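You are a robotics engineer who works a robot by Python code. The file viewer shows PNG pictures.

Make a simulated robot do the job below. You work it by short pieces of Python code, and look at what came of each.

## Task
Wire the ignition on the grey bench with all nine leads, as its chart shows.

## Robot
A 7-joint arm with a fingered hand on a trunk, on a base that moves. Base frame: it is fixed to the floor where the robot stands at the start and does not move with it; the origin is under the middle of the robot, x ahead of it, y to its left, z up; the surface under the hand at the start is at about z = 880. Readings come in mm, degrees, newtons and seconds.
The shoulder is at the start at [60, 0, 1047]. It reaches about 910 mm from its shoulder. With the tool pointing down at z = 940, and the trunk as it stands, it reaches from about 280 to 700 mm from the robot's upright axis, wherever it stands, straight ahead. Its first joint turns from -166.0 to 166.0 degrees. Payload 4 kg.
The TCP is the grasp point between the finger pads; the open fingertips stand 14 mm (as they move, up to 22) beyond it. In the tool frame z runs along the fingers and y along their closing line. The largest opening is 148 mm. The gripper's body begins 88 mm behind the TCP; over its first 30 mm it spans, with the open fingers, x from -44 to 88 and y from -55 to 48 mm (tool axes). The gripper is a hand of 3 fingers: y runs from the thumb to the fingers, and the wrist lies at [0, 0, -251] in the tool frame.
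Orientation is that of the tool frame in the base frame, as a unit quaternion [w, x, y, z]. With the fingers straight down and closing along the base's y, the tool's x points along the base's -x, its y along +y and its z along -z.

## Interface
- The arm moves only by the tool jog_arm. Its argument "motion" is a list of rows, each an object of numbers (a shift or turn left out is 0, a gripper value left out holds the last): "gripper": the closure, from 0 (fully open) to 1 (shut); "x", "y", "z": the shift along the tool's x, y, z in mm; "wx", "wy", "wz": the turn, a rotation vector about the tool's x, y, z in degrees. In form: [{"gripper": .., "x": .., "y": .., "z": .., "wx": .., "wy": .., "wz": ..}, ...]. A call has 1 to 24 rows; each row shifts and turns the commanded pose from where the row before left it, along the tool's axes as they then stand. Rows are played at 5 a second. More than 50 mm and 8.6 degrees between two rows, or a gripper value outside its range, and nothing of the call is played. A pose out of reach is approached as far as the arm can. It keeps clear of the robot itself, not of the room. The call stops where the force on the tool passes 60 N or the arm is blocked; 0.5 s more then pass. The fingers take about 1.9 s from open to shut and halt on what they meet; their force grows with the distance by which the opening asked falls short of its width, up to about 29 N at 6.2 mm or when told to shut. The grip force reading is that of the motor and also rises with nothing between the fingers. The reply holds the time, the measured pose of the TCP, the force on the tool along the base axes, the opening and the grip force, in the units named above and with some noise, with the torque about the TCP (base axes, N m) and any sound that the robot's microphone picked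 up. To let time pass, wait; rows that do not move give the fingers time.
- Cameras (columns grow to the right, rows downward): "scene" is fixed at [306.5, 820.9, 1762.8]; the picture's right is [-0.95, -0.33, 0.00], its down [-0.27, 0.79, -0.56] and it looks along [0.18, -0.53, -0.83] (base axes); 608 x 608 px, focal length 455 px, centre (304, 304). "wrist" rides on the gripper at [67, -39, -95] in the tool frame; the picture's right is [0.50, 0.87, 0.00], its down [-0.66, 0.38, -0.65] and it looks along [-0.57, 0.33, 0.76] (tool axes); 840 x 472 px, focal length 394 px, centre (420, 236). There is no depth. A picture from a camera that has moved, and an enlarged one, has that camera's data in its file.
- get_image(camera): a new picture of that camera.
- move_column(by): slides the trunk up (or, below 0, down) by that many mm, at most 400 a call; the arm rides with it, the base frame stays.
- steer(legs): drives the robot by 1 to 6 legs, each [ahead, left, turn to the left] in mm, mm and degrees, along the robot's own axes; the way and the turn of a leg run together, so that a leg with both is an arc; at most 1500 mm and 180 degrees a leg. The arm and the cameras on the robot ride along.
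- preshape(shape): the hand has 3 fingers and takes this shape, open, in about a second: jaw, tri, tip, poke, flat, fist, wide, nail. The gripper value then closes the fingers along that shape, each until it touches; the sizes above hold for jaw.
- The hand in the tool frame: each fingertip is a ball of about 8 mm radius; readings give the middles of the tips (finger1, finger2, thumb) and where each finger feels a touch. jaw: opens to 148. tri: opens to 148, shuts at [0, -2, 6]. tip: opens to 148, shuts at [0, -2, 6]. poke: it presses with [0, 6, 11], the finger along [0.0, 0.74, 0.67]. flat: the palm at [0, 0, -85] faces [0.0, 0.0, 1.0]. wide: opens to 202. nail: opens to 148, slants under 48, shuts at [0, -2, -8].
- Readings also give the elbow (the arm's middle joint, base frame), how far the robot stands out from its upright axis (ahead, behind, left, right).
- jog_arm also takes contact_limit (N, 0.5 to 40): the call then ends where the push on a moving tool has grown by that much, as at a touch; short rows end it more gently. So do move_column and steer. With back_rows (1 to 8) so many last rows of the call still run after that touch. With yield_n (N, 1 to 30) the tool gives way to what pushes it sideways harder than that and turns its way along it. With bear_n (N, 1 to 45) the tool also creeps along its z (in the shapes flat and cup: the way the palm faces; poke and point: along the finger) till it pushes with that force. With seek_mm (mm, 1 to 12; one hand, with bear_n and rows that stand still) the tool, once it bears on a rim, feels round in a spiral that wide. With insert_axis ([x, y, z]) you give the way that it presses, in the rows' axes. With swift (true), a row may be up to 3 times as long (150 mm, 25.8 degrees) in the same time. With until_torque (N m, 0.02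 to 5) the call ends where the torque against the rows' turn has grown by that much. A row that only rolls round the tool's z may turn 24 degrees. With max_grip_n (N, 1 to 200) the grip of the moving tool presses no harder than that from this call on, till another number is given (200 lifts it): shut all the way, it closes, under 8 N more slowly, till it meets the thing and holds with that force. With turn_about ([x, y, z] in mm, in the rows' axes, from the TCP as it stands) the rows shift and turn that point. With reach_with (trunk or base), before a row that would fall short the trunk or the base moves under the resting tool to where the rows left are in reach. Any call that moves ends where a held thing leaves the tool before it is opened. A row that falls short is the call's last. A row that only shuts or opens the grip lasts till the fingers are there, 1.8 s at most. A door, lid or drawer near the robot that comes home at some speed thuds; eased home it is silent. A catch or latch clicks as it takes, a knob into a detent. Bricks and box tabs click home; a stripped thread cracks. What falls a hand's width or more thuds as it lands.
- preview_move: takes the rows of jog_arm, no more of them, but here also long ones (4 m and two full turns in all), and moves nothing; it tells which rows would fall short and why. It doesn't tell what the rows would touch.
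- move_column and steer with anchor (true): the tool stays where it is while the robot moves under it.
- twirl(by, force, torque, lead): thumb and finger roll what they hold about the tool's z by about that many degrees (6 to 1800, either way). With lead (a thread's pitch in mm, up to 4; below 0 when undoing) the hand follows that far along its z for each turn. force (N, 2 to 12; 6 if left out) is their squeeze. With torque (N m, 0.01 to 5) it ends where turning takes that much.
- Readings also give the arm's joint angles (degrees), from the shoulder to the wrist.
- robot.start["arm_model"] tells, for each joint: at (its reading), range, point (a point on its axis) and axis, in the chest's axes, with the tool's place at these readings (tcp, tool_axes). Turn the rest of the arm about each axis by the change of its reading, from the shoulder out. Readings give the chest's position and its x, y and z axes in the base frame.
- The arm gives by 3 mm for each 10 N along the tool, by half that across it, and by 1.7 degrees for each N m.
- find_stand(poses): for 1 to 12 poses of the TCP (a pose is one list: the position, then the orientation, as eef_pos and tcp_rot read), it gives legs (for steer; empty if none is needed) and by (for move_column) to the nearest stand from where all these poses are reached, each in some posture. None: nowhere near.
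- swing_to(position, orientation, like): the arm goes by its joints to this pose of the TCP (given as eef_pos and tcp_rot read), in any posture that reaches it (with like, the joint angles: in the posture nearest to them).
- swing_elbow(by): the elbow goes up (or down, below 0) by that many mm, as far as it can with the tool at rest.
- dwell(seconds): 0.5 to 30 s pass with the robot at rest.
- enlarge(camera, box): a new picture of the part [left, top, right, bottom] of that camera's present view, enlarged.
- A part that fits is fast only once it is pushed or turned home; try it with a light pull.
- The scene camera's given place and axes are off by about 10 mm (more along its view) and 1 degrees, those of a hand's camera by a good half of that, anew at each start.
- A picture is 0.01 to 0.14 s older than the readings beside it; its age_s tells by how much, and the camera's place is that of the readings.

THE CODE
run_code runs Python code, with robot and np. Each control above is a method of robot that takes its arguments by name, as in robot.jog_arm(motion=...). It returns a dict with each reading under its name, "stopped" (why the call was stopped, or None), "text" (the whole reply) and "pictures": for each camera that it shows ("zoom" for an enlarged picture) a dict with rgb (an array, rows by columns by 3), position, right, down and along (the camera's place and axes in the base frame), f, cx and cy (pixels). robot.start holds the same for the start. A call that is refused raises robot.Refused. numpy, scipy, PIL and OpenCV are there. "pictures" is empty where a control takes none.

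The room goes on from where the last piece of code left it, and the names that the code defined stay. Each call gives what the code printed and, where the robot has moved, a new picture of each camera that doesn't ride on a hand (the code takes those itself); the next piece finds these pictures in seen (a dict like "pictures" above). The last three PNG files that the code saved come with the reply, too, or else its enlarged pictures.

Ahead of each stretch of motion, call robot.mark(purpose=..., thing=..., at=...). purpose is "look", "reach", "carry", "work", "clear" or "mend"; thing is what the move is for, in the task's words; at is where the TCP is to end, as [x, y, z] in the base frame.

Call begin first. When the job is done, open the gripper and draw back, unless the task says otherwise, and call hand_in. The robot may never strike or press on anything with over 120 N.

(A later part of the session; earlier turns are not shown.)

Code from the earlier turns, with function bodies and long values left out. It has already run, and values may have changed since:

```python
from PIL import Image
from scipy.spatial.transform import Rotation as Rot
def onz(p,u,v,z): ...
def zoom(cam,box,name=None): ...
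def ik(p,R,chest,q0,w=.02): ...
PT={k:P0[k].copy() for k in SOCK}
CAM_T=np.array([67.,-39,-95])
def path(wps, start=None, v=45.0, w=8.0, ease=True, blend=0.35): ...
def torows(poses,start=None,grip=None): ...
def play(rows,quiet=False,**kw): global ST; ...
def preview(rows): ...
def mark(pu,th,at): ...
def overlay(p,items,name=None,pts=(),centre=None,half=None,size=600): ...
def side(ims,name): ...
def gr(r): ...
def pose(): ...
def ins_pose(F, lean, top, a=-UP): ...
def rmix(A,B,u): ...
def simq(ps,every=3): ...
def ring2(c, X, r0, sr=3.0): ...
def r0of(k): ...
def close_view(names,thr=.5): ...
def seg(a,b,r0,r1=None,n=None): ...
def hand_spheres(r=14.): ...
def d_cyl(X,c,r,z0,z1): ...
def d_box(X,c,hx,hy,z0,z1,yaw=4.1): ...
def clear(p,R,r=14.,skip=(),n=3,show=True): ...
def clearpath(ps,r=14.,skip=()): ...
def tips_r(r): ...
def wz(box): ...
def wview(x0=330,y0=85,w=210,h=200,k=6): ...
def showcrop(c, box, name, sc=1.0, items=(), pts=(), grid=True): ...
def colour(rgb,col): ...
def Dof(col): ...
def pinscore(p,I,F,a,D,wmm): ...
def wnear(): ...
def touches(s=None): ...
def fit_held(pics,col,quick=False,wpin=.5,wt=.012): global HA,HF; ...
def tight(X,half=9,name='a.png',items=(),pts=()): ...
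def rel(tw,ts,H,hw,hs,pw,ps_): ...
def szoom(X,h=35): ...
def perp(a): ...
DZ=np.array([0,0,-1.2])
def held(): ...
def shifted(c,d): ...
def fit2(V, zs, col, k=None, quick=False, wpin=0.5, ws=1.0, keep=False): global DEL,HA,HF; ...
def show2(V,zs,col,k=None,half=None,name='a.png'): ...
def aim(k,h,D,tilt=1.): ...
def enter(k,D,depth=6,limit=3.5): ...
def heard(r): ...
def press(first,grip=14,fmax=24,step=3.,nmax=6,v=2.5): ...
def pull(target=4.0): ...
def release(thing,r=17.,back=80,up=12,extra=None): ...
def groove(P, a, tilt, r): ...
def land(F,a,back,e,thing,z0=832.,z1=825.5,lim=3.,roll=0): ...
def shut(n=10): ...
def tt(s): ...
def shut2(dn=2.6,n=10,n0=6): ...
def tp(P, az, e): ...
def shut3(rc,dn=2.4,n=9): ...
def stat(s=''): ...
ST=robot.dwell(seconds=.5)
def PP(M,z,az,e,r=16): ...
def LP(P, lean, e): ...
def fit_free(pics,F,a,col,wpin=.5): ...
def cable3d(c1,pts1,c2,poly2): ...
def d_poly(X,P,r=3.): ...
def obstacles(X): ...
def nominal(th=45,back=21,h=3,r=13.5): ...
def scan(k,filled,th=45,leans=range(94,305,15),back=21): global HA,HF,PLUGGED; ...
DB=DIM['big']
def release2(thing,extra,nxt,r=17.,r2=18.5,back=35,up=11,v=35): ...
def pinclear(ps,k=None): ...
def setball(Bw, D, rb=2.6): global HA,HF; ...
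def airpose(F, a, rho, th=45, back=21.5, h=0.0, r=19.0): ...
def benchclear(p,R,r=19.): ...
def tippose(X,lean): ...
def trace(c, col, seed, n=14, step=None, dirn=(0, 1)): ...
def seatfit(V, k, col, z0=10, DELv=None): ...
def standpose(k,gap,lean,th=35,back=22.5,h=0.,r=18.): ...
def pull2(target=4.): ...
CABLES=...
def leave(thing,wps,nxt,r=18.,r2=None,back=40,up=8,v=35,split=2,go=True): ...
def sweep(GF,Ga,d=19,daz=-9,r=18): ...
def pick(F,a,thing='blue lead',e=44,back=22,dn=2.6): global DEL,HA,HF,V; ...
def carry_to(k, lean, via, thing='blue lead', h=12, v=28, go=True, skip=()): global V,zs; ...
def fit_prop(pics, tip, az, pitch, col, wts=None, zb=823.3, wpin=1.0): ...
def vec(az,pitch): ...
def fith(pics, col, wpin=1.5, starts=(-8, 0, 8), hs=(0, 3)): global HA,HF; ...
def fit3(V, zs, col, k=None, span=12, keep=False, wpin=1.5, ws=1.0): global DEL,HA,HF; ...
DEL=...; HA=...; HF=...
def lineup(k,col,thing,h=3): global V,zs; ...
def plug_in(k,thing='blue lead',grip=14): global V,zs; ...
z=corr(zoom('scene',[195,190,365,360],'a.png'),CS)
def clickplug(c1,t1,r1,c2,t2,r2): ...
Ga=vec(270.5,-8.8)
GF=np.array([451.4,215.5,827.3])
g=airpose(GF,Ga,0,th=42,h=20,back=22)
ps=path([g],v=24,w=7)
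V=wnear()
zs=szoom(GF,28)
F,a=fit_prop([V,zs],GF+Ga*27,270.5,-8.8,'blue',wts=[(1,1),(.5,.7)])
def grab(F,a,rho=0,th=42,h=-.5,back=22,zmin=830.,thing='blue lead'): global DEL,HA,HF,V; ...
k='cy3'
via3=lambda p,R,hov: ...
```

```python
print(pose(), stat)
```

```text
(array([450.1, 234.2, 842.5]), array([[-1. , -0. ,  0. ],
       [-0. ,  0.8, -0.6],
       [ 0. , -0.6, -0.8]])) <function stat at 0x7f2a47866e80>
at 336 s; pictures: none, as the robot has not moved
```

```python
im=robot.get_image(camera='scene')['pictures']['scene']
Image.fromarray(im['rgb']).resize((1100,1100),Image.LANCZOS).save('b.png')
z=zoom('scene',[60,130,360,430]);Image.fromarray(z['rgb']).resize((1000,1000),Image.LANCZOS).save('a.png')
print(CABLES)
for l in (205,222,235,245):
    hov=ins_pose(PT['cy3']+[0,0,42]-DEL,l,'thumb');print(l,hov[0],'cam',hov[0]+hov[1]@CAM_T);clear(*hov,13.)
    hov=ins_pose(PT['cy3']+[0,0,0]-DEL,l,'thumb');print(l,hov[0],'cam',hov[0]+hov[1]@CAM_T);clear(*hov,13.)
```

```text
{'red': array([[ 626.,  100.,  905.],
       [ 627.,  100., 1000.],
       [ 628.,  125., 1055.],
       [ 628.,  155., 1055.],
       [ 623.,  185., 1000.],
       [ 619.,  191.,  940.]]), 'green': array([[615., 247., 940.],
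       [609., 247., 962.],
       [592., 220., 960.],
       [572., 190., 955.],
       [590., 185., 930.],
       [604., 219., 928.],
       [598., 273., 939.],
       [585., 310., 935.],
       [580., 320., 905.]]), 'black': array([[ 617.5,  219. ,  965. ],
       [ 622. ,  218. , 1040. ],
       [ 635. ,  245. , 1105. ],
       [ 650. ,  300. , 1100. ],
       [ 640. ,  365. , 1040. ],
       [ 609. ,  404. ,  960. ]])}
205 [757.6 385.5 981.3] cam [ 647.3  403.1 1031.9]
[(13.0, 'cable black', 'cam'), (47.2, 'tcy3', 'thumb-tip'), (56.4, 'plug cap3', 'cam')]
205 [757.6 385.5 939.3] cam [647.3 403.1 989.9]
[(-14.6, 'cable black', 'wrist'), (5.2, 'tcy3', 'thumb-tip'), (15.2, 'block', 'thumb-tip')]
222 [758.8 384.8 981.3] cam [ 648.1  369.3 1031.9]
[(-18.1, 'cable black', 'cam'), (47.2, 'tcy3', 'thumb-tip'), (57.1, 'tcy4', 'thumb-tip')]
222 [758.8 384.8 939.3] cam [648.1 369.3 989.9]
[(-21.7, 'cable black', 'wrist'), (5.2, 'tcy3', 'thumb-tip'), (15.2, 'block', 'thumb-tip')]
235 [759.8 384.5 981.3] cam [ 655.5  344.5 1031.9]
[(-2.2, 'cable black', 'cam'), (47.2, 'tcy3', 'thumb-tip'), (50.9, 'board', 'f2-mid')]
235 [759.8 384.5 939.3] cam [655.5 344.5 989.9]
[(-0.1, 'cable black', 'wrist'), (5.2, 'tcy3', 'thumb-tip'), (15.2, 'block', 'thumb-tip')]
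245 [760.6 384.4 981.3] cam [ 664.8  326.9 1031.9]
[(11.7, 'cable black', 'cam'), (46.3, 'board', 'f2-mid'), (47.2, 'tcy3', 'thumb-tip')]
245 [760.6 384.4 939.3] cam [664.8 326.9 989.9]
[(5.2, 'tcy3', 'thumb-tip'), (14.9, 'tcy4', 'thumb-mid'), (15.2, 'block', 'thumb-tip')]
at 336 s; pictures: b.png, a.png
```

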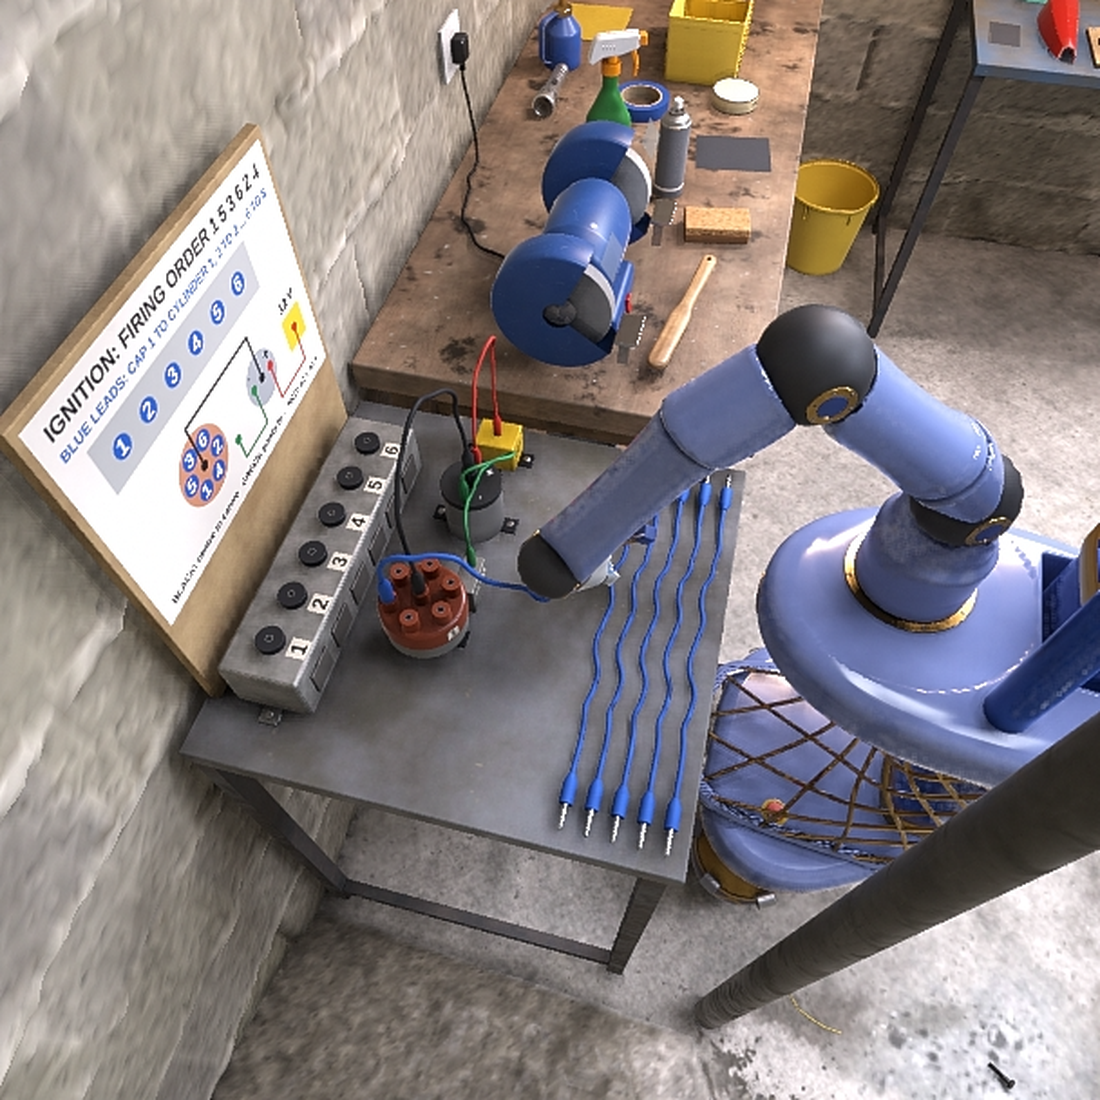

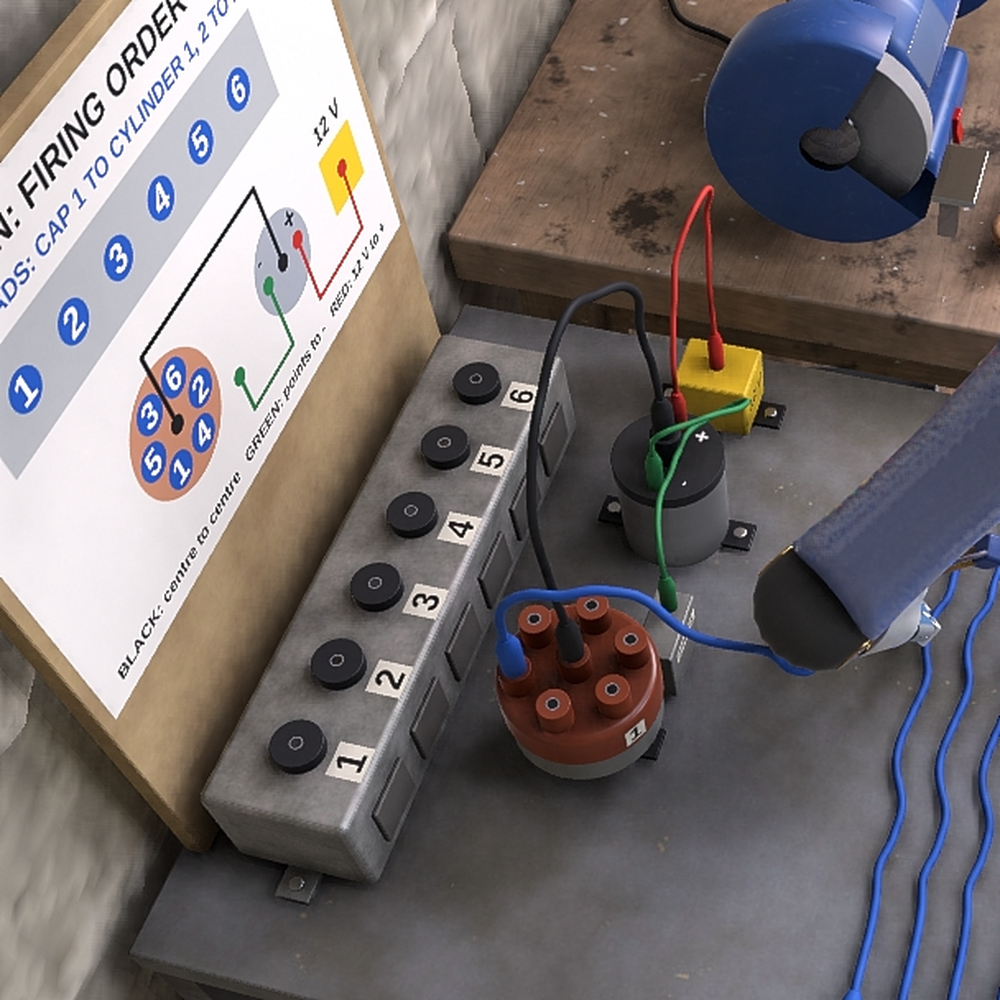

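```python
ch=np.array(ST['chest position']);print(ch,ST['joint angles'],ST.get('stands out'),[k for k in ST])
for l in (150,160,170,180,190,200,210,222,230,240,250):
    out=[]
    for gap in(42,0):
        hov=ins_pose(PT['cy3']+[0,0,gap]-DEL,l,'thumb')
        q=np.array(ST['joint angles'])
        for p_,R_ in path(via3(*pose(),hov)+[hov],v=60,w=15): q,e=ik(p_,R_,ch,q)
        out.append((round(e,1),q.round().tolist(),clear(*hov,13.,show=False)))
    print(l,out,hov[0]+hov[1]@CAM_T)
```

```text
[ -11.1  171.9 1046.2] [-31.0, 39.2, -2.7, 106.2, -37.2, 60.5, -36.5] [515.0, 298.0, 341.0, 289.0] ['stopped', 'text', 'clock', 'eef_pos', 'tcp_rot', 'force', 'mean force', 'moment', 'gripper_width', 'finger_force', 'shape', 'fingertips', 'touch', 'joint angles', 'elbow', "joints allow a turn about the tool's z of", 'trunk travel left (down, up)', 'robot x, y, heading', 'stands out', 'chest position', 'chest axes', 'pictures']
150 [(np.float64(0.0), [-29.0, 72.0, -21.0, 13.0, -10.0, 75.0, 51.0], 47.2), (np.float64(0.0), [-32.0, 68.0, -21.0, 30.0, -11.0, 64.0, 54.0], 5.2)] [707.  490.  989.9]
160 [(np.float64(0.0), [-30.0, 58.0, -14.0, 41.0, -15.0, 57.0, 45.0], 41.0), (np.float64(0.0), [-31.0, 60.0, -15.0, 46.0, -16.0, 51.0, 47.0], 5.2)] [690.3 479.2 989.9]
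170 [(np.float64(0.0), [-28.0, 53.0, -11.0, 50.0, -14.0, 48.0, 34.0], 27.3), (np.float64(0.0), [-28.0, 55.0, -11.0, 54.0, -15.0, 42.0, 37.0], 5.2)] [675.8 465.6 989.9]
180 [(np.float64(0.0), [-24.0, 50.0, -7.0, 56.0, -10.0, 41.0, 21.0], 17.0), (np.float64(0.0), [-25.0, 52.0, -8.0, 60.0, -11.0, 36.0, 23.0], 5.2)] [663.8 449.7 989.9]
190 [(np.float64(0.0), [-20.0, 48.0, -3.0, 59.0, -5.0, 38.0, 5.0], 14.1), (np.float64(0.0), [-20.0, 50.0, -3.0, 62.0, -5.0, 32.0, 6.0], 0.1)] [654.7 431.9 989.9]
200 [(np.float64(0.0), [-15.0, 48.0, 2.0, 59.0, 1.0, 37.0, -11.0], 15.8), (np.float64(0.0), [-15.0, 50.0, 2.0, 63.0, 1.0, 32.0, -11.0], -10.0)] [648.9 412.9 989.9]
210 [(np.float64(0.0), [-10.0, 49.0, 7.0, 57.0, 7.0, 40.0, -27.0], 3.2), (np.float64(0.0), [-10.0, 51.0, 7.0, 60.0, 7.0, 34.0, -28.0], -18.9)] [646.5 393.1 989.9]
222 [(np.float64(0.0), [-6.0, 53.0, 11.0, 51.0, 13.0, 47.0, -44.0], -18.1), (np.float64(0.0), [-6.0, 55.0, 12.0, 55.0, 13.0, 41.0, -46.0], -21.7)] [648.1 369.3 989.9]
230 [(np.float64(0.0), [-5.0, 57.0, 13.0, 43.0, 15.0, 54.0, -53.0], -7.9), (np.float64(0.0), [-4.0, 58.0, 14.0, 48.0, 15.0, 48.0, -55.0], -9.4)] [652.  353.9 989.9]
240 [(np.float64(0.0), [-5.0, 65.0, 14.0, 27.0, 17.0, 67.0, -62.0], 4.5), (np.float64(0.0), [-3.0, 65.0, 15.0, 35.0, 17.0, 59.0, -65.0], 5.2)] [659.8 335.5 989.9]
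250 [(np.float64(12.9), [-5.0, 72.0, 10.0, 13.0, 23.0, 77.0, -70.0], 19.2), (np.float64(7.3), [-5.0, 76.0, 11.0, 13.0, 22.0, 75.0, -72.0], 5.2)] [670.6 318.8 989.9]
at 336 s; pictures: none, as the robot has not moved
```

```python
k='cy3'
via3=lambda p,R,hov:[(p+[4,22,70],rmix(R,hov[1],.12)),(np.array([520,390,1080.]),rmix(R,hov[1],.55)),(np.array([630,465,1150.]),rmix(R,hov[1],.82)),(np.array([748,425,1090.]),rmix(R,hov[1],.94)),(hov[0]+[3,2,35],hov[1])]
carry_to(k,234,via3,v=30,go=False)
```

```text
clearance [69, 72, 73, 69, 73, 79, 89, 86, 88, 91, 91, 94, 97, 100, 108, 105, 95, 79, 68, 66, 61, 40, 11, -14, -10, -3]
[(-14.0, 'cable black', 'cam'), (49.0, 'board', 'f2-mid'), (75.8, 'tcy3', 'thumb-tip')]
pin clearance [125, 124, 122, 118, 113, 107, 103, 99, 103, 110, 103, 90, 80, 79, 85, 89, 89, 87, 91, 103, 102, 90, 65, 39, 19, 10]
[450.9 238.5 856.2] [-30.  37.  -2. 106. -36.  61. -38.] 0.0 elbow [ 249.4  287.  1293.7] wrist [ 448.3  388.8 1057.2] cam [383.  263.5 955.3]
[479.1 306.9 976. ] [-25.  24.   3.  95. -20.  68. -46.] 0.0 elbow [ 202.2  245.6 1339.1] wrist [ 467.4  386.5 1213.8] cam [ 402.8  308.5 1072. ]
[ 528.3  391.3 1079.2] [-22.  24.   6.  74.  -6.  75. -45.] 0.0 elbow [ 206.4  239.7 1338.3] wrist [ 495.   389.7 1328. ] cam [ 441.1  372.  1163.3]
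[ 630.3  455.3 1139.1] [-19.  42.   8.  37.   4.  81. -42.] 0.0 elbow [ 285.1  259.5 1272.5] wrist [ 569.2  383.5 1371.7] cam [ 532.8  422.6 1205.9]
[ 745.1  422.1 1083.9] [-12.  62.   8.  13.  12.  79. -47.] 14.3 elbow [ 355.5  243.9 1170.7] wrist [ 666.8  316.8 1297.8] cam [ 642.3  385.1 1139.5]
[759.7 384.5 981.3] [ -5.  59.  11.  38.  18.  58. -58.] 0.0 elbow [ 354.3  205.2 1188.7] wrist [ 673.8  266.3 1185.4] cam [ 654.7  346.4 1031.9]
preview: would fall short: row 10, 11 (row 10: the arm is stretched; short by 49.0 mm and 3.0 degrees; another posture of the arm reaches the last pose; with reach_with the robot looks for a place from which the rows are in reach)
fingertips at the last pose, as now bent (base frame): [[750.0, 399.0, 982.0], [772.0, 385.0, 983.0], [755.0, 378.0, 972.0]]
at 336 s; pictures: scene
```

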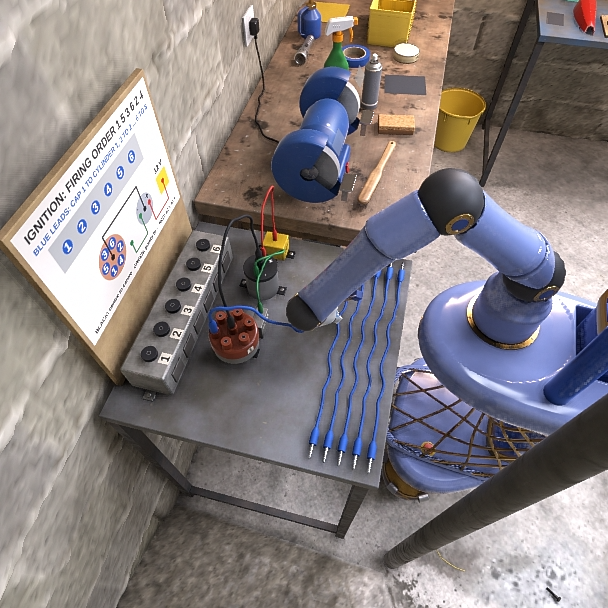

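```python
via3=lambda p,R,hov:[(p+[4,22,70],rmix(R,hov[1],.12)),(np.array([520,390,1080.]),rmix(R,hov[1],.6)),(np.array([620,470,1155.]),rmix(R,hov[1],.92)),(np.array([730,435,1090.]),hov[1]),(hov[0]+[0,5,32],hov[1])]
carry_to(k,228,via3,v=30)
```

```text
clearance [69, 73, 72, 69, 74, 81, 90, 87, 89, 91, 93, 99, 105, 113, 117, 107, 89, 70, 58, 52, 45, 22, -6, -18, -11]
[(-17.5, 'cable black', 'cam'), (54.6, 'board', 'f2-mid'), (56.1, 'tcy3', 'thumb-tip')]
pin clearance [125, 124, 122, 117, 114, 106, 102, 99, 105, 110, 98, 88, 86, 93, 101, 102, 97, 95, 101, 106, 90, 65, 40, 19, 10]
[450.9 238.7 856.8] [-30.  37.  -2. 106. -36.  61. -38.] 0.0 elbow [ 249.1  286.9 1294. ] wrist [ 448.3  388.8 1057.9] cam [382.9 263.8 955.7]
[481.  310.8 980.8] [-25.  23.   2.  95. -19.  67. -44.] 0.0 elbow [ 198.1  242.8 1341.9] wrist [ 466.   382.3 1220.9] cam [ 402.1  312.5 1074.7]
[ 533.8  398.9 1087.3] [-22.  22.   5.  77.  -3.  70. -41.] 0.0 elbow [ 195.9  233.4 1345.1] wrist [ 487.   378.4 1333. ] cam [ 440.7  381.2 1165.1]
[ 636.2  461.7 1141.7] [-18.  34.   7.  54.   9.  65. -36.] 0.0 elbow [ 254.5  242.3 1306. ] wrist [ 549.7  368.9 1358.3] cam [ 530.7  435.4 1198.4]
[ 741.3  417.5 1060.4] [-10.  52.  10.  38.  13.  61. -44.] 0.0 elbow [ 331.3  226.5 1225. ] wrist [ 643.5  308.9 1264.5] cam [ 632.9  390.5 1111. ]
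[759.2 384.6 981.3] [ -5.  55.  12.  46.  15.  52. -51.] 0.0 elbow [ 344.6  205.9 1207.7] wrist [ 661.5  276.1 1185.4] cam [ 650.8  357.7 1031.9]
preview: every row is in reach
fingertips at the last pose, as now bent (base frame): [[752.0, 400.0, 982.0], [772.0, 384.0, 983.0], [754.0, 378.0, 971.0]]
hover 342.2 [[12.7, 7.1, 3.3], [-12.3, 5.8, 5.2], [0.4, -11.8, 4.1]] [[8.2, 5.3, 4.8], [-6.1, 6.4, 4.0], [1.2, -7.2, 7.1]] w 16.7 gf 9.1 F [0.3, -0.7, -0.2] Tz [982.9 982.2 972.1]  
cy3 ring 0.94 [ 0.  -0.6  0. ]
fit: change [-1.6, -0.1, 1.1, -0.6, 2.7, -0.2] scores [0.699999988079071, 0.6399999856948853] [1.68] theta 32.9 grip 24.8 off [-0.3, -2.7, -1.9] DEL [-0.2  0.5 -1. ] | tip [ 1.9  0.5 12.2] tilt [2.3, 1.8]
at 344 s; pictures: scene, a.png
```

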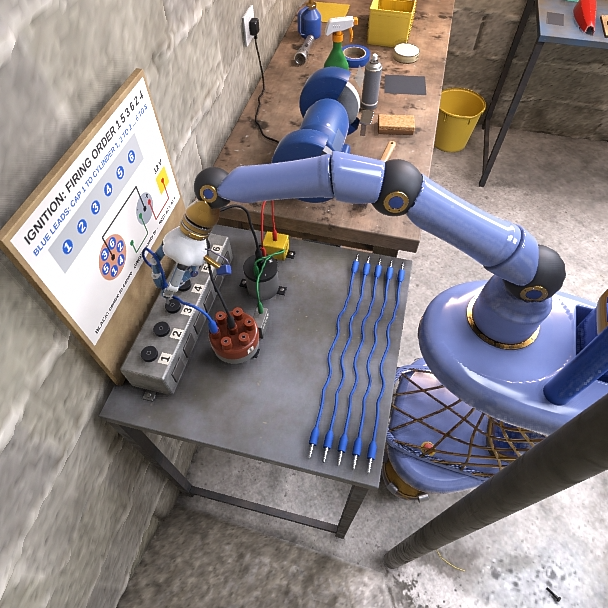

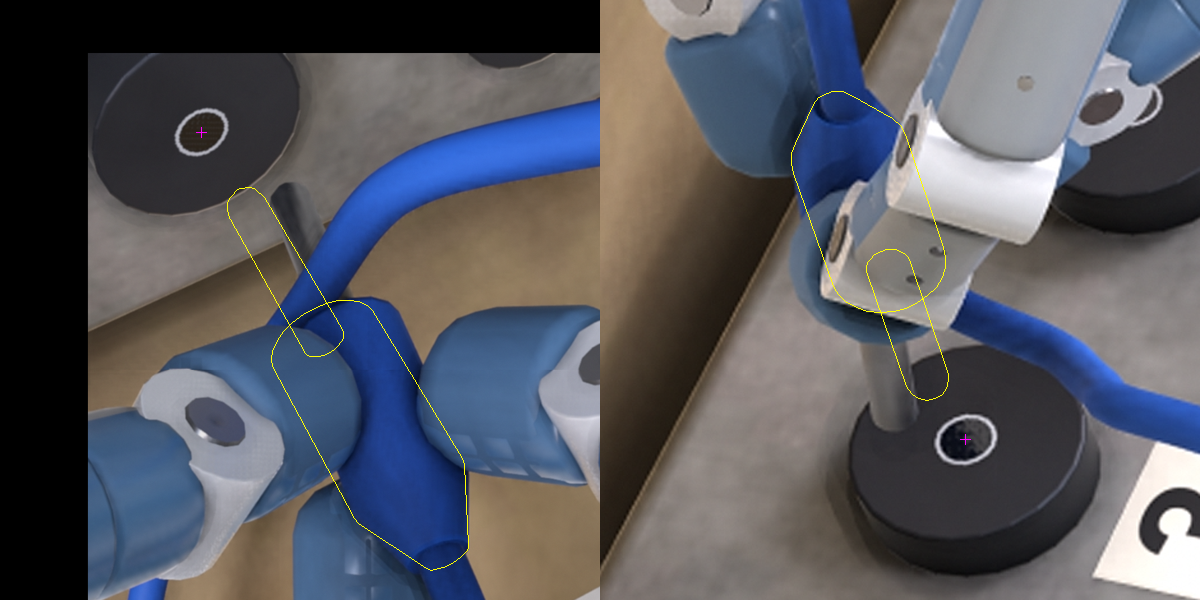

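```python
w=robot.get_image(camera='wrist')['pictures']['wrist'];Image.fromarray(w['rgb']).resize((1260,708),Image.LANCZOS).save('b.png')
z=szoom(np.array([715,400,980.]),70);Image.fromarray(z['rgb']).resize((1000,1000),Image.LANCZOS).save('c.png')
fit3(V,zs,'blue',k);show2(V,zs,'blue',k)
```

```text
cy3 ring 0.94 [ 0.  -0.6  0. ]
fit: change [0.5, -0.3, -0.7, 3.0, 7.0, 0.2] scores [1.9299999475479126, 1.5399999618530273] [3.47, 2.72, 2.22, 3.45, 2.16] theta 26.3 grip 23.9 off [0.2, -3.1, -2.0] DEL [ 0.1  0.6 -1.3] | tip [ 3.3  7.5 13.3] tilt [4.1, 9.2]
at 348 s; pictures: b.png, c.png, a.png
```

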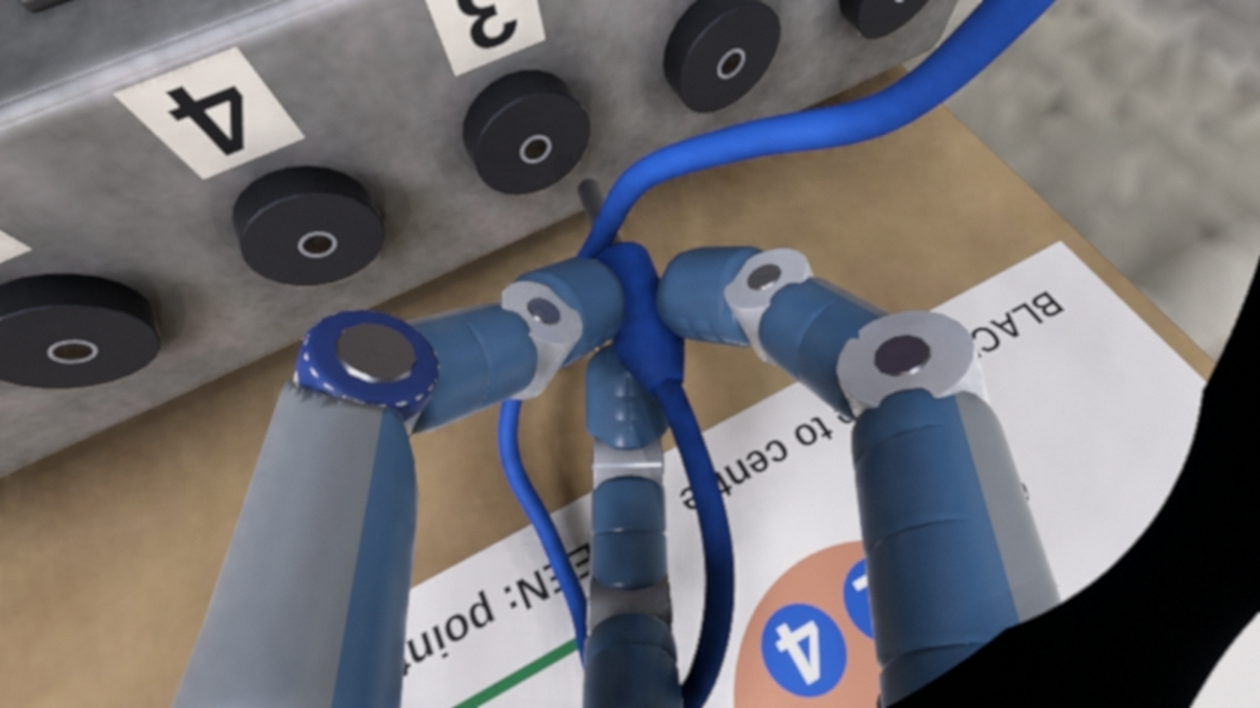

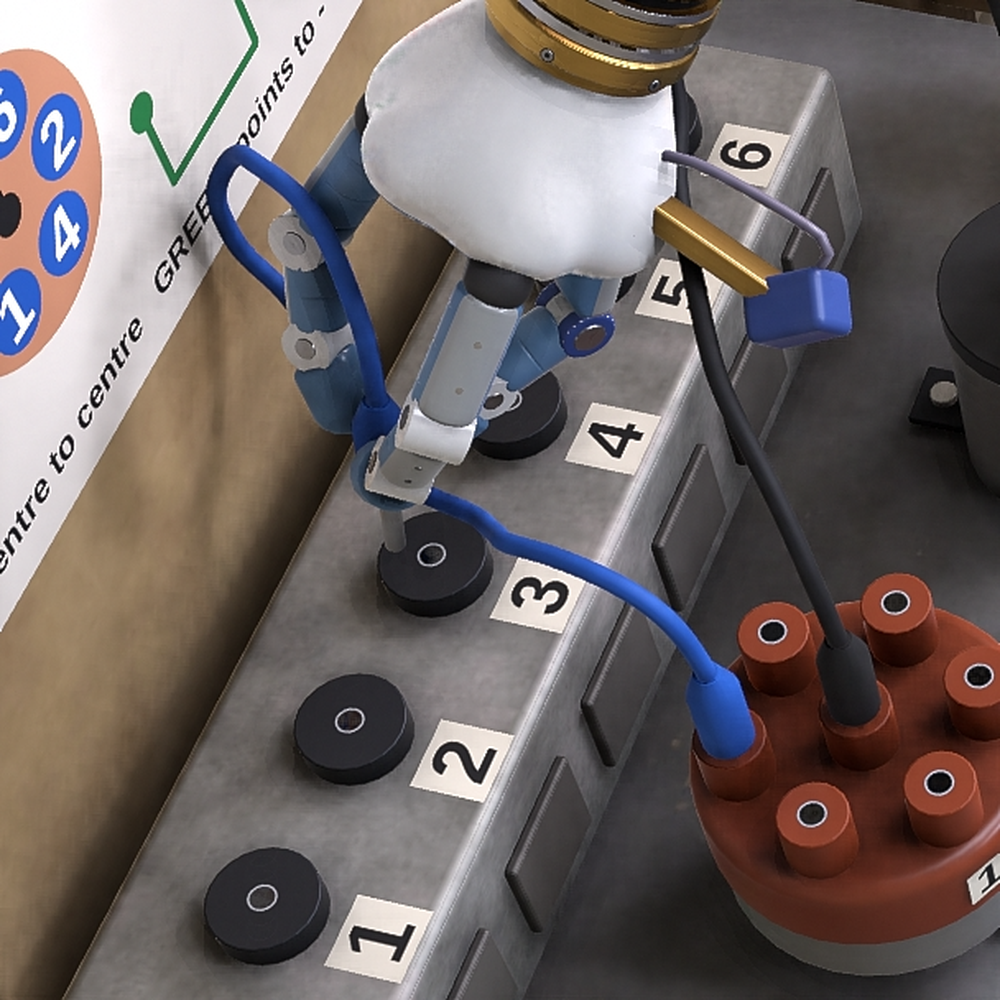

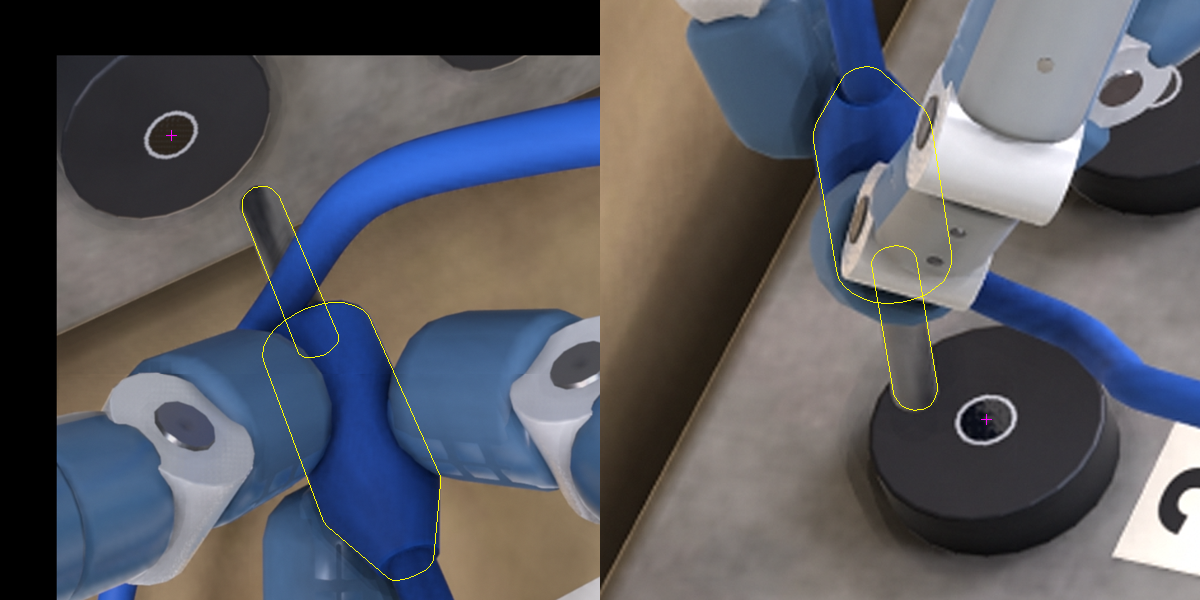

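```python
p,R=pose();F,a=held()
hov=ins_pose(PT[k]+[0,0,DB['Lp']+14]-DEL,176,'thumb')
mid=ins_pose(PT[k]+[0,2,DB['Lp']+20]-DEL,202,'thumb')
ps=path([mid,hov],v=10,w=6);clearpath(ps,13.);simq(ps,3);t=preview(torows(ps))
```

```text
clearance [-17, -10, 4, 18, 29, 28, 28, 30, 31, 32]
[(-16.9, 'cable black', 'cam'), (49.4, 'tcy3', 'thumb-tip'), (56.7, 'board', 'f2-mid')]
[757.8 384.4 983.3] [ -6.  55.  11.  46.  13.  51. -48.] 0.0 elbow [ 341.6  210.1 1212.1] wrist [ 657.8  283.2 1190.1] cam [ 648.9  362.5 1035.2]
[757.4 387.3 989. ] [-16.  56.  -1.  39.   7.  58. -24.] 0.0 elbow [ 338.5  251.8 1202.2] wrist [ 652.5  336.5 1211.3] cam [ 651.5  400.4 1049.3]
[756.9 387.7 987.1] [-21.  59.  -9.  34.   3.  61.  -3.] 0.0 elbow [ 336.3  277.7 1190.6] wrist [ 646.5  373.3 1212.1] cam [ 660.5  432.  1048.6]
[756.6 387.6 984.5] [-24.  62. -13.  28.   2.  66.  11.] 0.0 elbow [ 339.6  290.9 1172.6] wrist [ 645.5  395.4 1209.4] cam [ 670.9  450.1 1046. ]
preview: every row is in reach
fingertips at the last pose, as now bent (base frame): [[762.0, 402.0, 983.0], [764.0, 376.0, 984.0], [747.0, 386.0, 977.0]]
at 352 s; pictures: scene
```

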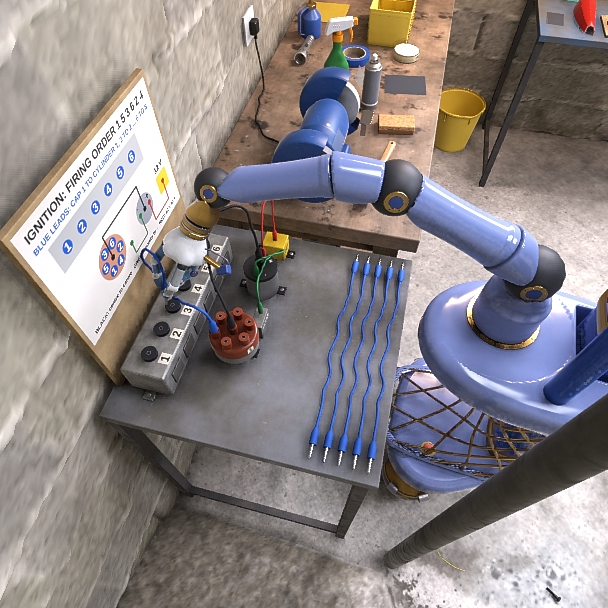

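```python
mark('carry','blue lead',hov[0]);play(torows(ps),quiet=True);stat('hover')
w=robot.get_image(camera='wrist')['pictures']['wrist'];Image.fromarray(w['rgb']).resize((1260,708),Image.LANCZOS).save('b.png')
z=szoom(np.array([715,400,980.]),70);Image.fromarray(z['rgb']).resize((1000,1000),Image.LANCZOS).save('c.png')
V=wnear();zs=szoom(held()[0]-[0,0,10],25)
fit3(V,zs,'blue',k);show2(V,zs,'blue',k)
```

```text
hover 354.6 [[13.5, 5.8, 4.6], [-13.3, 3.6, 5.7], [0.4, -11.4, 4.0]] [[7.5, 6.2, 5.7], [-7.0, 3.6, 4.3], [1.2, -5.3, 6.2]] w 16.0 gf 8.9 F [-0.8, 0.6, 0.1] Tz [982.5 983.2 976.9]  
cy3 ring 0.96 [-0.2  0.2  0. ]
fit: change [-0.3, 0.6, 0.0, -0.0, 5.1, 1.3] scores [2.1500000953674316, 1.559999942779541] [3.65, 2.54, 3.64, 2.11, 2.24] theta 21.3 grip 22.0 off [0.2, -1.7, -0.8] DEL [ 0.8 -0.6 -2.1] | tip [ 5.6  0.6 14.4] tilt [5.2, 0.6]
at 355 s; pictures: scene, b.png, c.png, a.png
```

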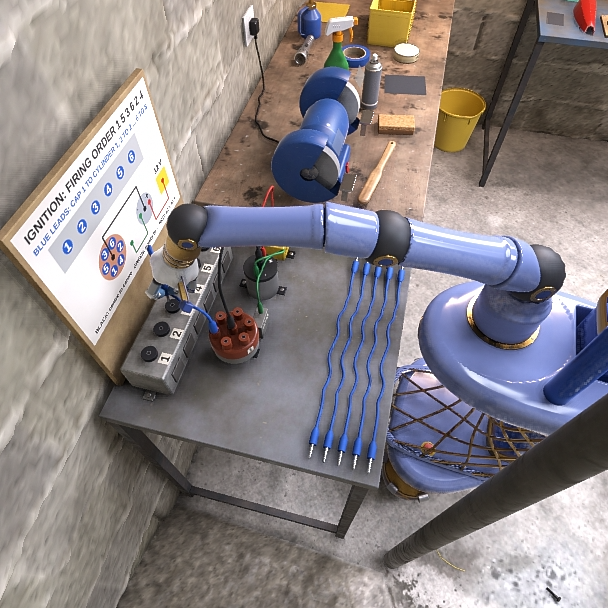

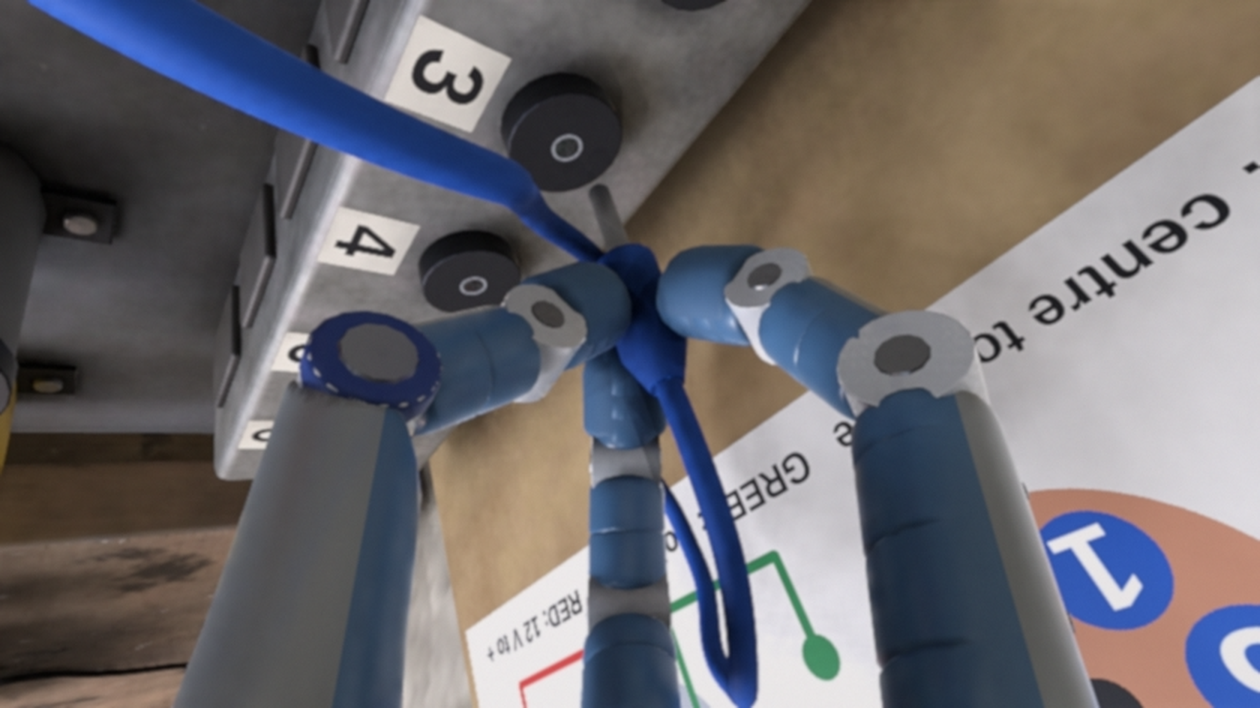

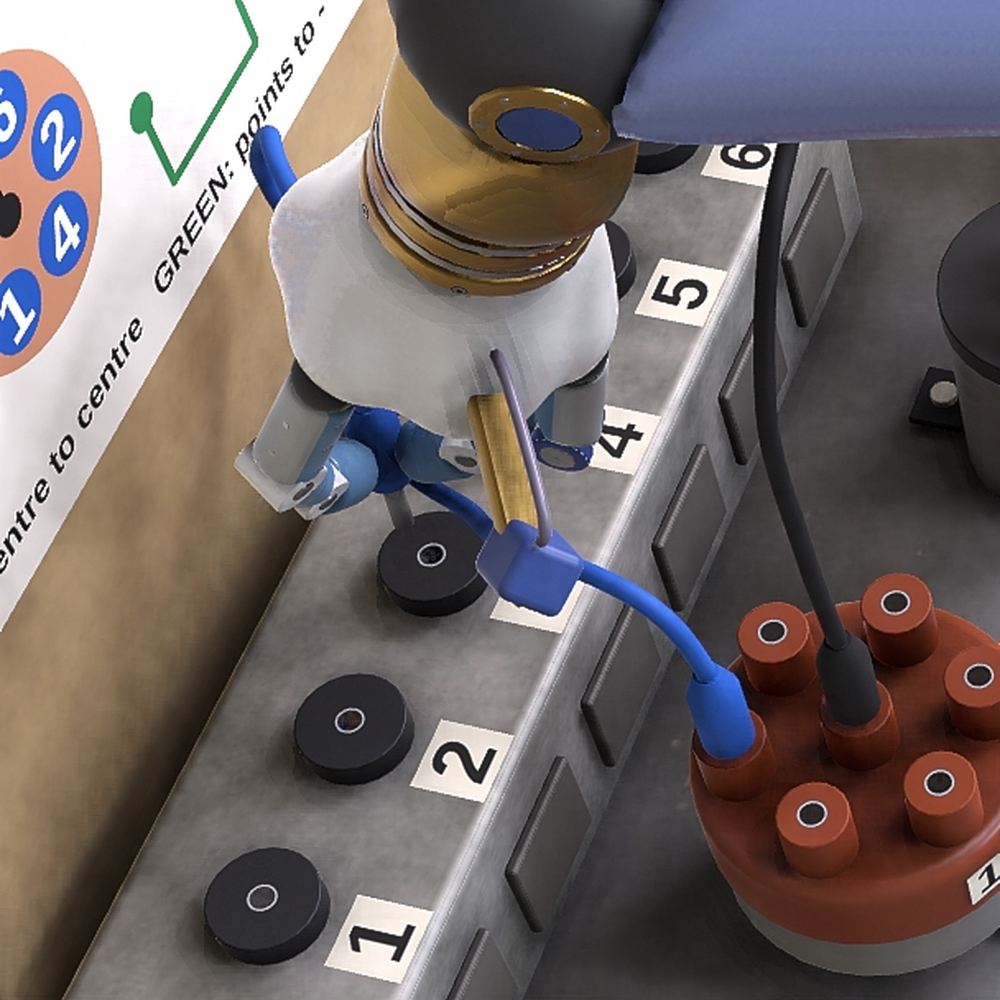

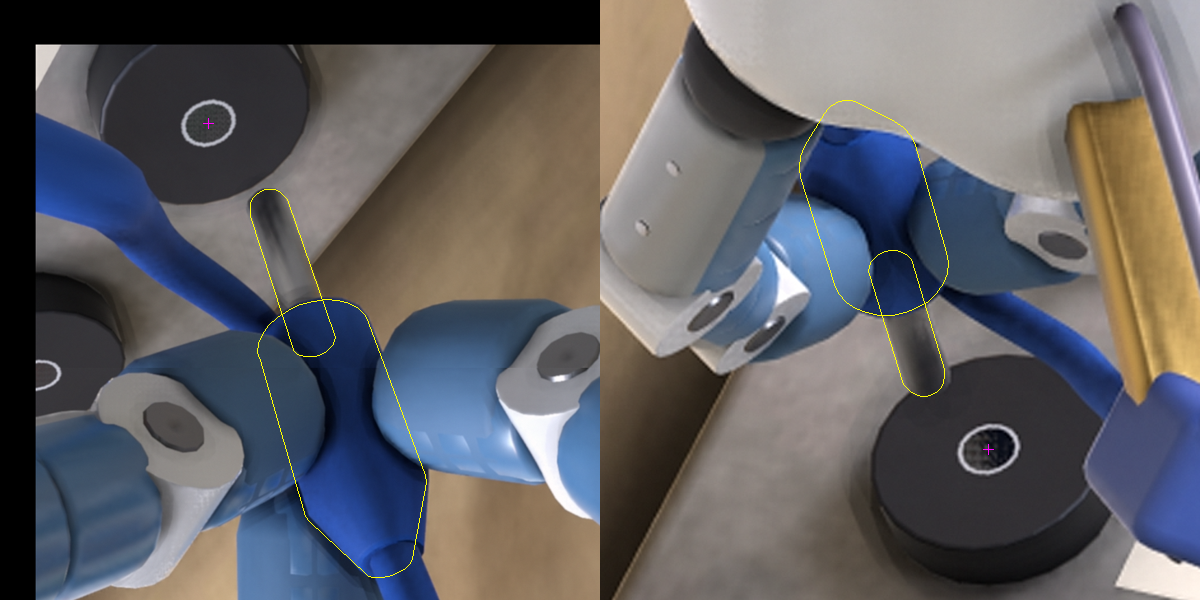

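```python
tw,ts=tight(PT[k]+[0,-5,28],half=35,name='a.png')
```

```text
at 355 s; pictures: a.png
```

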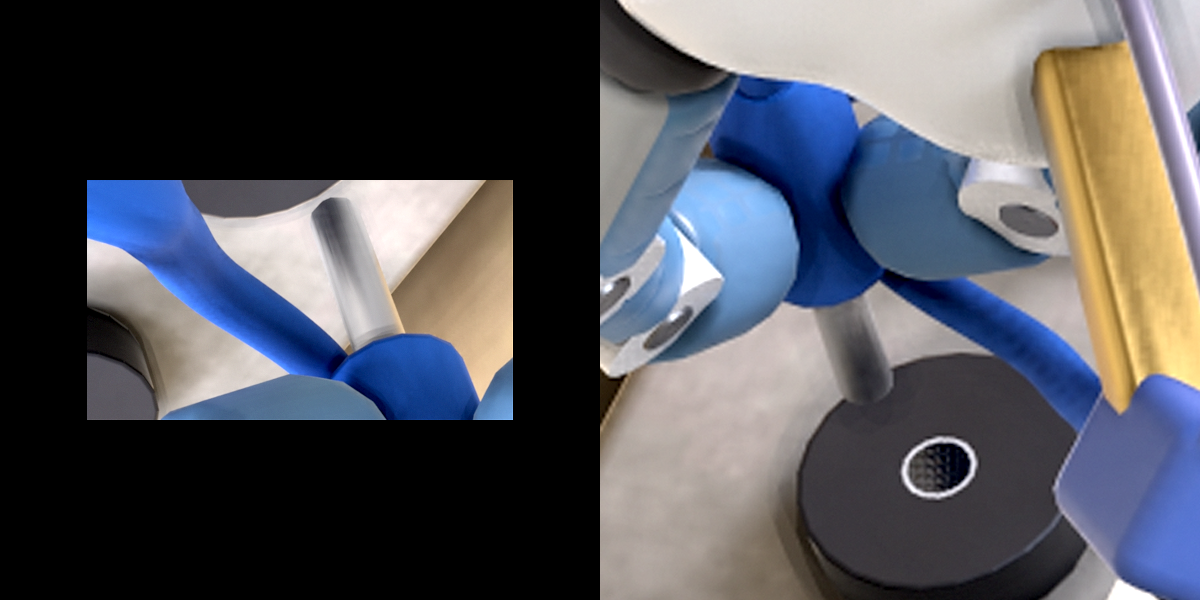

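```python
P=cable3d(tw,[(160,235),(215,283),(270,325),(325,365)],ts,[(270,262),(320,290),(370,308),(420,338),(460,375),(500,410),(560,450)])
print(P-PT[k]);print(held()[0]-PT[k])
```

```text
[714.9 409.  977.6] 0.0
[738.6 391.8 956.3] 0.0
[743.3 392.6 960.9] 0.0
[741.9 398.1 971.5] 0.0
[[-45.7  19.9  62.9]
 [-22.1   2.7  41.6]
 [-17.3   3.5  46.2]
 [-18.8   9.   56.8]]
[ 2.8  0.3 44.3]
at 355 s; pictures: none, as the robot has not moved
```

```python
g=aim(k,3,DB);t=preview(torows(path([g],v=5,w=3.5)))
if 'every row' in t:
    lineup(k,'blue','blue lead')
    w=robot.get_image(camera='wrist')['pictures']['wrist'];Image.fromarray(w['rgb']).resize((1260,708),Image.LANCZOS).save('b.png')
```

```text
preview: every row is in reach
fingertips at the last pose, as now bent (base frame): [[761.0, 402.0, 971.0], [763.0, 376.0, 973.0], [747.0, 386.0, 967.0]]
 356.2 [[13.5, 5.8, 4.6], [-13.3, 3.6, 5.7], [0.3, -11.1, 2.2]] [[8.5, 6.1, 4.7], [-6.6, 3.8, 3.6], [-0.9, -4.8, 5.7]] w 16.1 gf 8.8 F [1.0, 0.3, 0.1] Tz [975.2 975.9 972.1]  
cy3 ring 0.96 [-0.2 -0.7  0. ]
fit: change [0.6, -0.4, -0.9, 0.1, -1.6, 0.0] scores [1.8899999856948853, 1.5800000429153442] [3.24, 3.45] theta 22.9 grip 20.9 off [0.8, -2.0, -0.8] DEL [ 1.1  0.  -2.2] | tip [-3.2 -0.9  7.7] tilt [0.6, 0.2]
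at 356 s; pictures: scene, a.png, b.png
```

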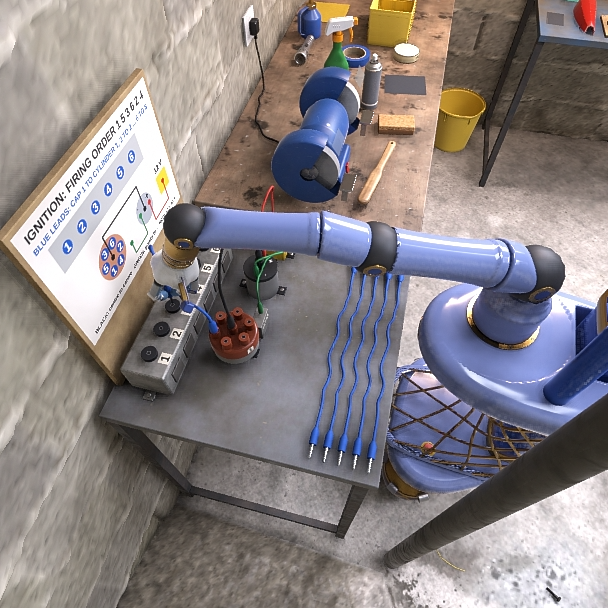

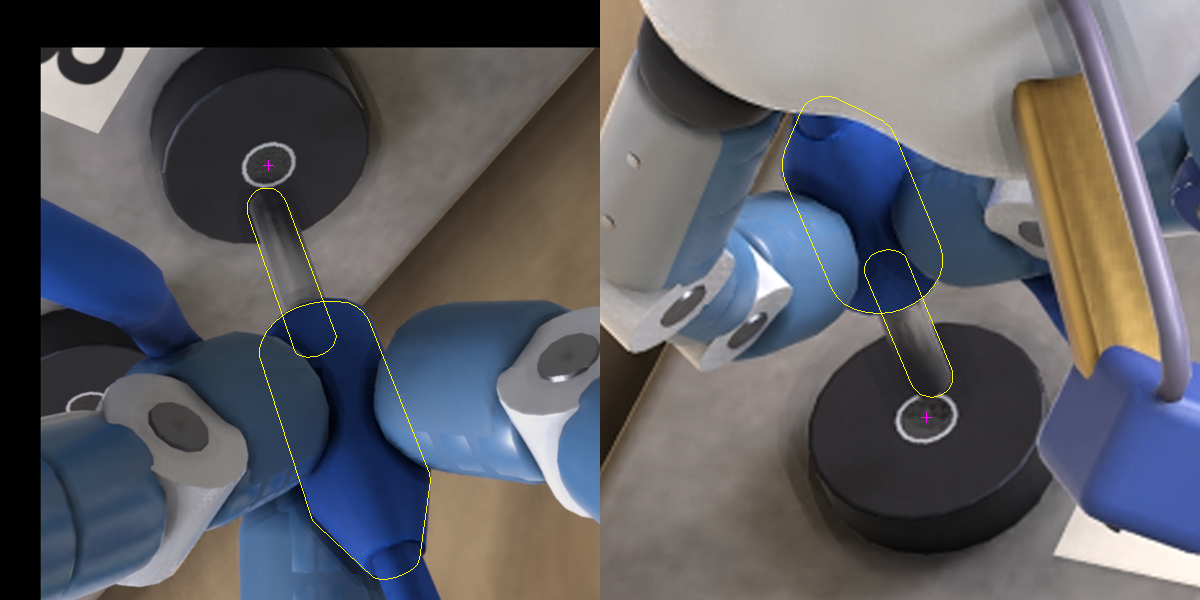

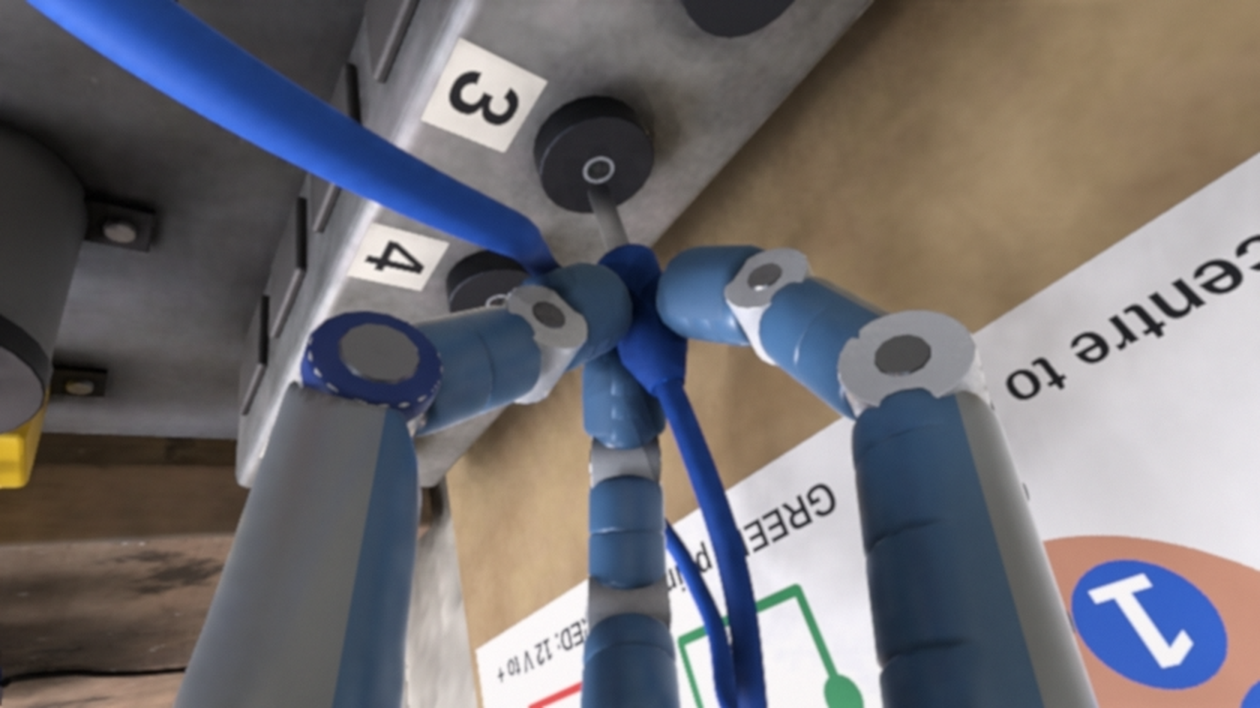

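```python
print(ST['text']);print(g[0],pose()[0],np.degrees(Rot.from_matrix(g[1].T@pose()[1]).as_rotvec()))
g2=aim(k,3,DB,0.);print(g2[0]);simq([g2,(g2[0]-[0,0,20],g2[1]),(g2[0]-[0,0,36],g2[1])],1)
```

```text
clock: 356.2
eef_pos: [752.9, 387.4, 978.4]
tcp_rot: [0.166, 0.634, 0.746, 0.118]
force: [1.0, 0.3, 0.1]
moment: [0.03, 0.02, -0.07]
gripper_width: 16.1
finger_force: 8.8
shape: jaw
fingertips: [[13.5, 5.8, 4.6], [-13.3, 3.6, 5.7], [0.3, -11.1, 2.2]]
touch: [[8.5, 6.1, 4.7], [-6.6, 3.8, 3.6], [-0.9, -4.8, 5.7]]
joint angles: [-22.4, 68.0, -13.2, 16.4, 2.9, 74.4, 10.0]
elbow: [354.7, 287.3, 1137.7]
joints allow a turn about the tool's z of: [0.0, 0.0]
trunk travel left (down, up): [-482.0, 108.0]
robot x, y, heading: [-11.3, 168.2, -0.2]
stands out: [789.0, 298.0, 341.0, 289.0]
chest position: [-11.3, 171.6, 1046.0]
chest axes: [[1.0, -0.0032, -0.0002], [0.0032, 1.0, -0.0001], [0.0002, 0.0001, 1.0]]
[755.5 389.1 974.7] [751.7 386.8 978.4] [-2.2 -0.1  0.1]
[754.9 387.7 973.7]
[754.9 387.7 973.7] [-22.  70. -13.  13.   3.  76.  10.] 1.3 elbow [ 357.2  285.7 1126.4] wrist [ 655.2  396.  1203.9] cam [ 672.3  450.3 1039.3]
[754.9 387.7 953.7] [-23.  67. -13.  23.   3.  69.  10.] 0.0 elbow [ 350.   290.1 1145.3] wrist [ 655.2  396.  1183.9] cam [ 672.3  450.3 1019.3]
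[754.9 387.7 937.7] [-24.  66. -14.  28.   3.  65.  10.] 0.0 elbow [ 347.3  292.2 1150.6] wrist [ 655.2  396.  1167.9] cam [ 672.3  450.3 1003.3]
at 356 s; pictures: none, as the robot has not moved
```

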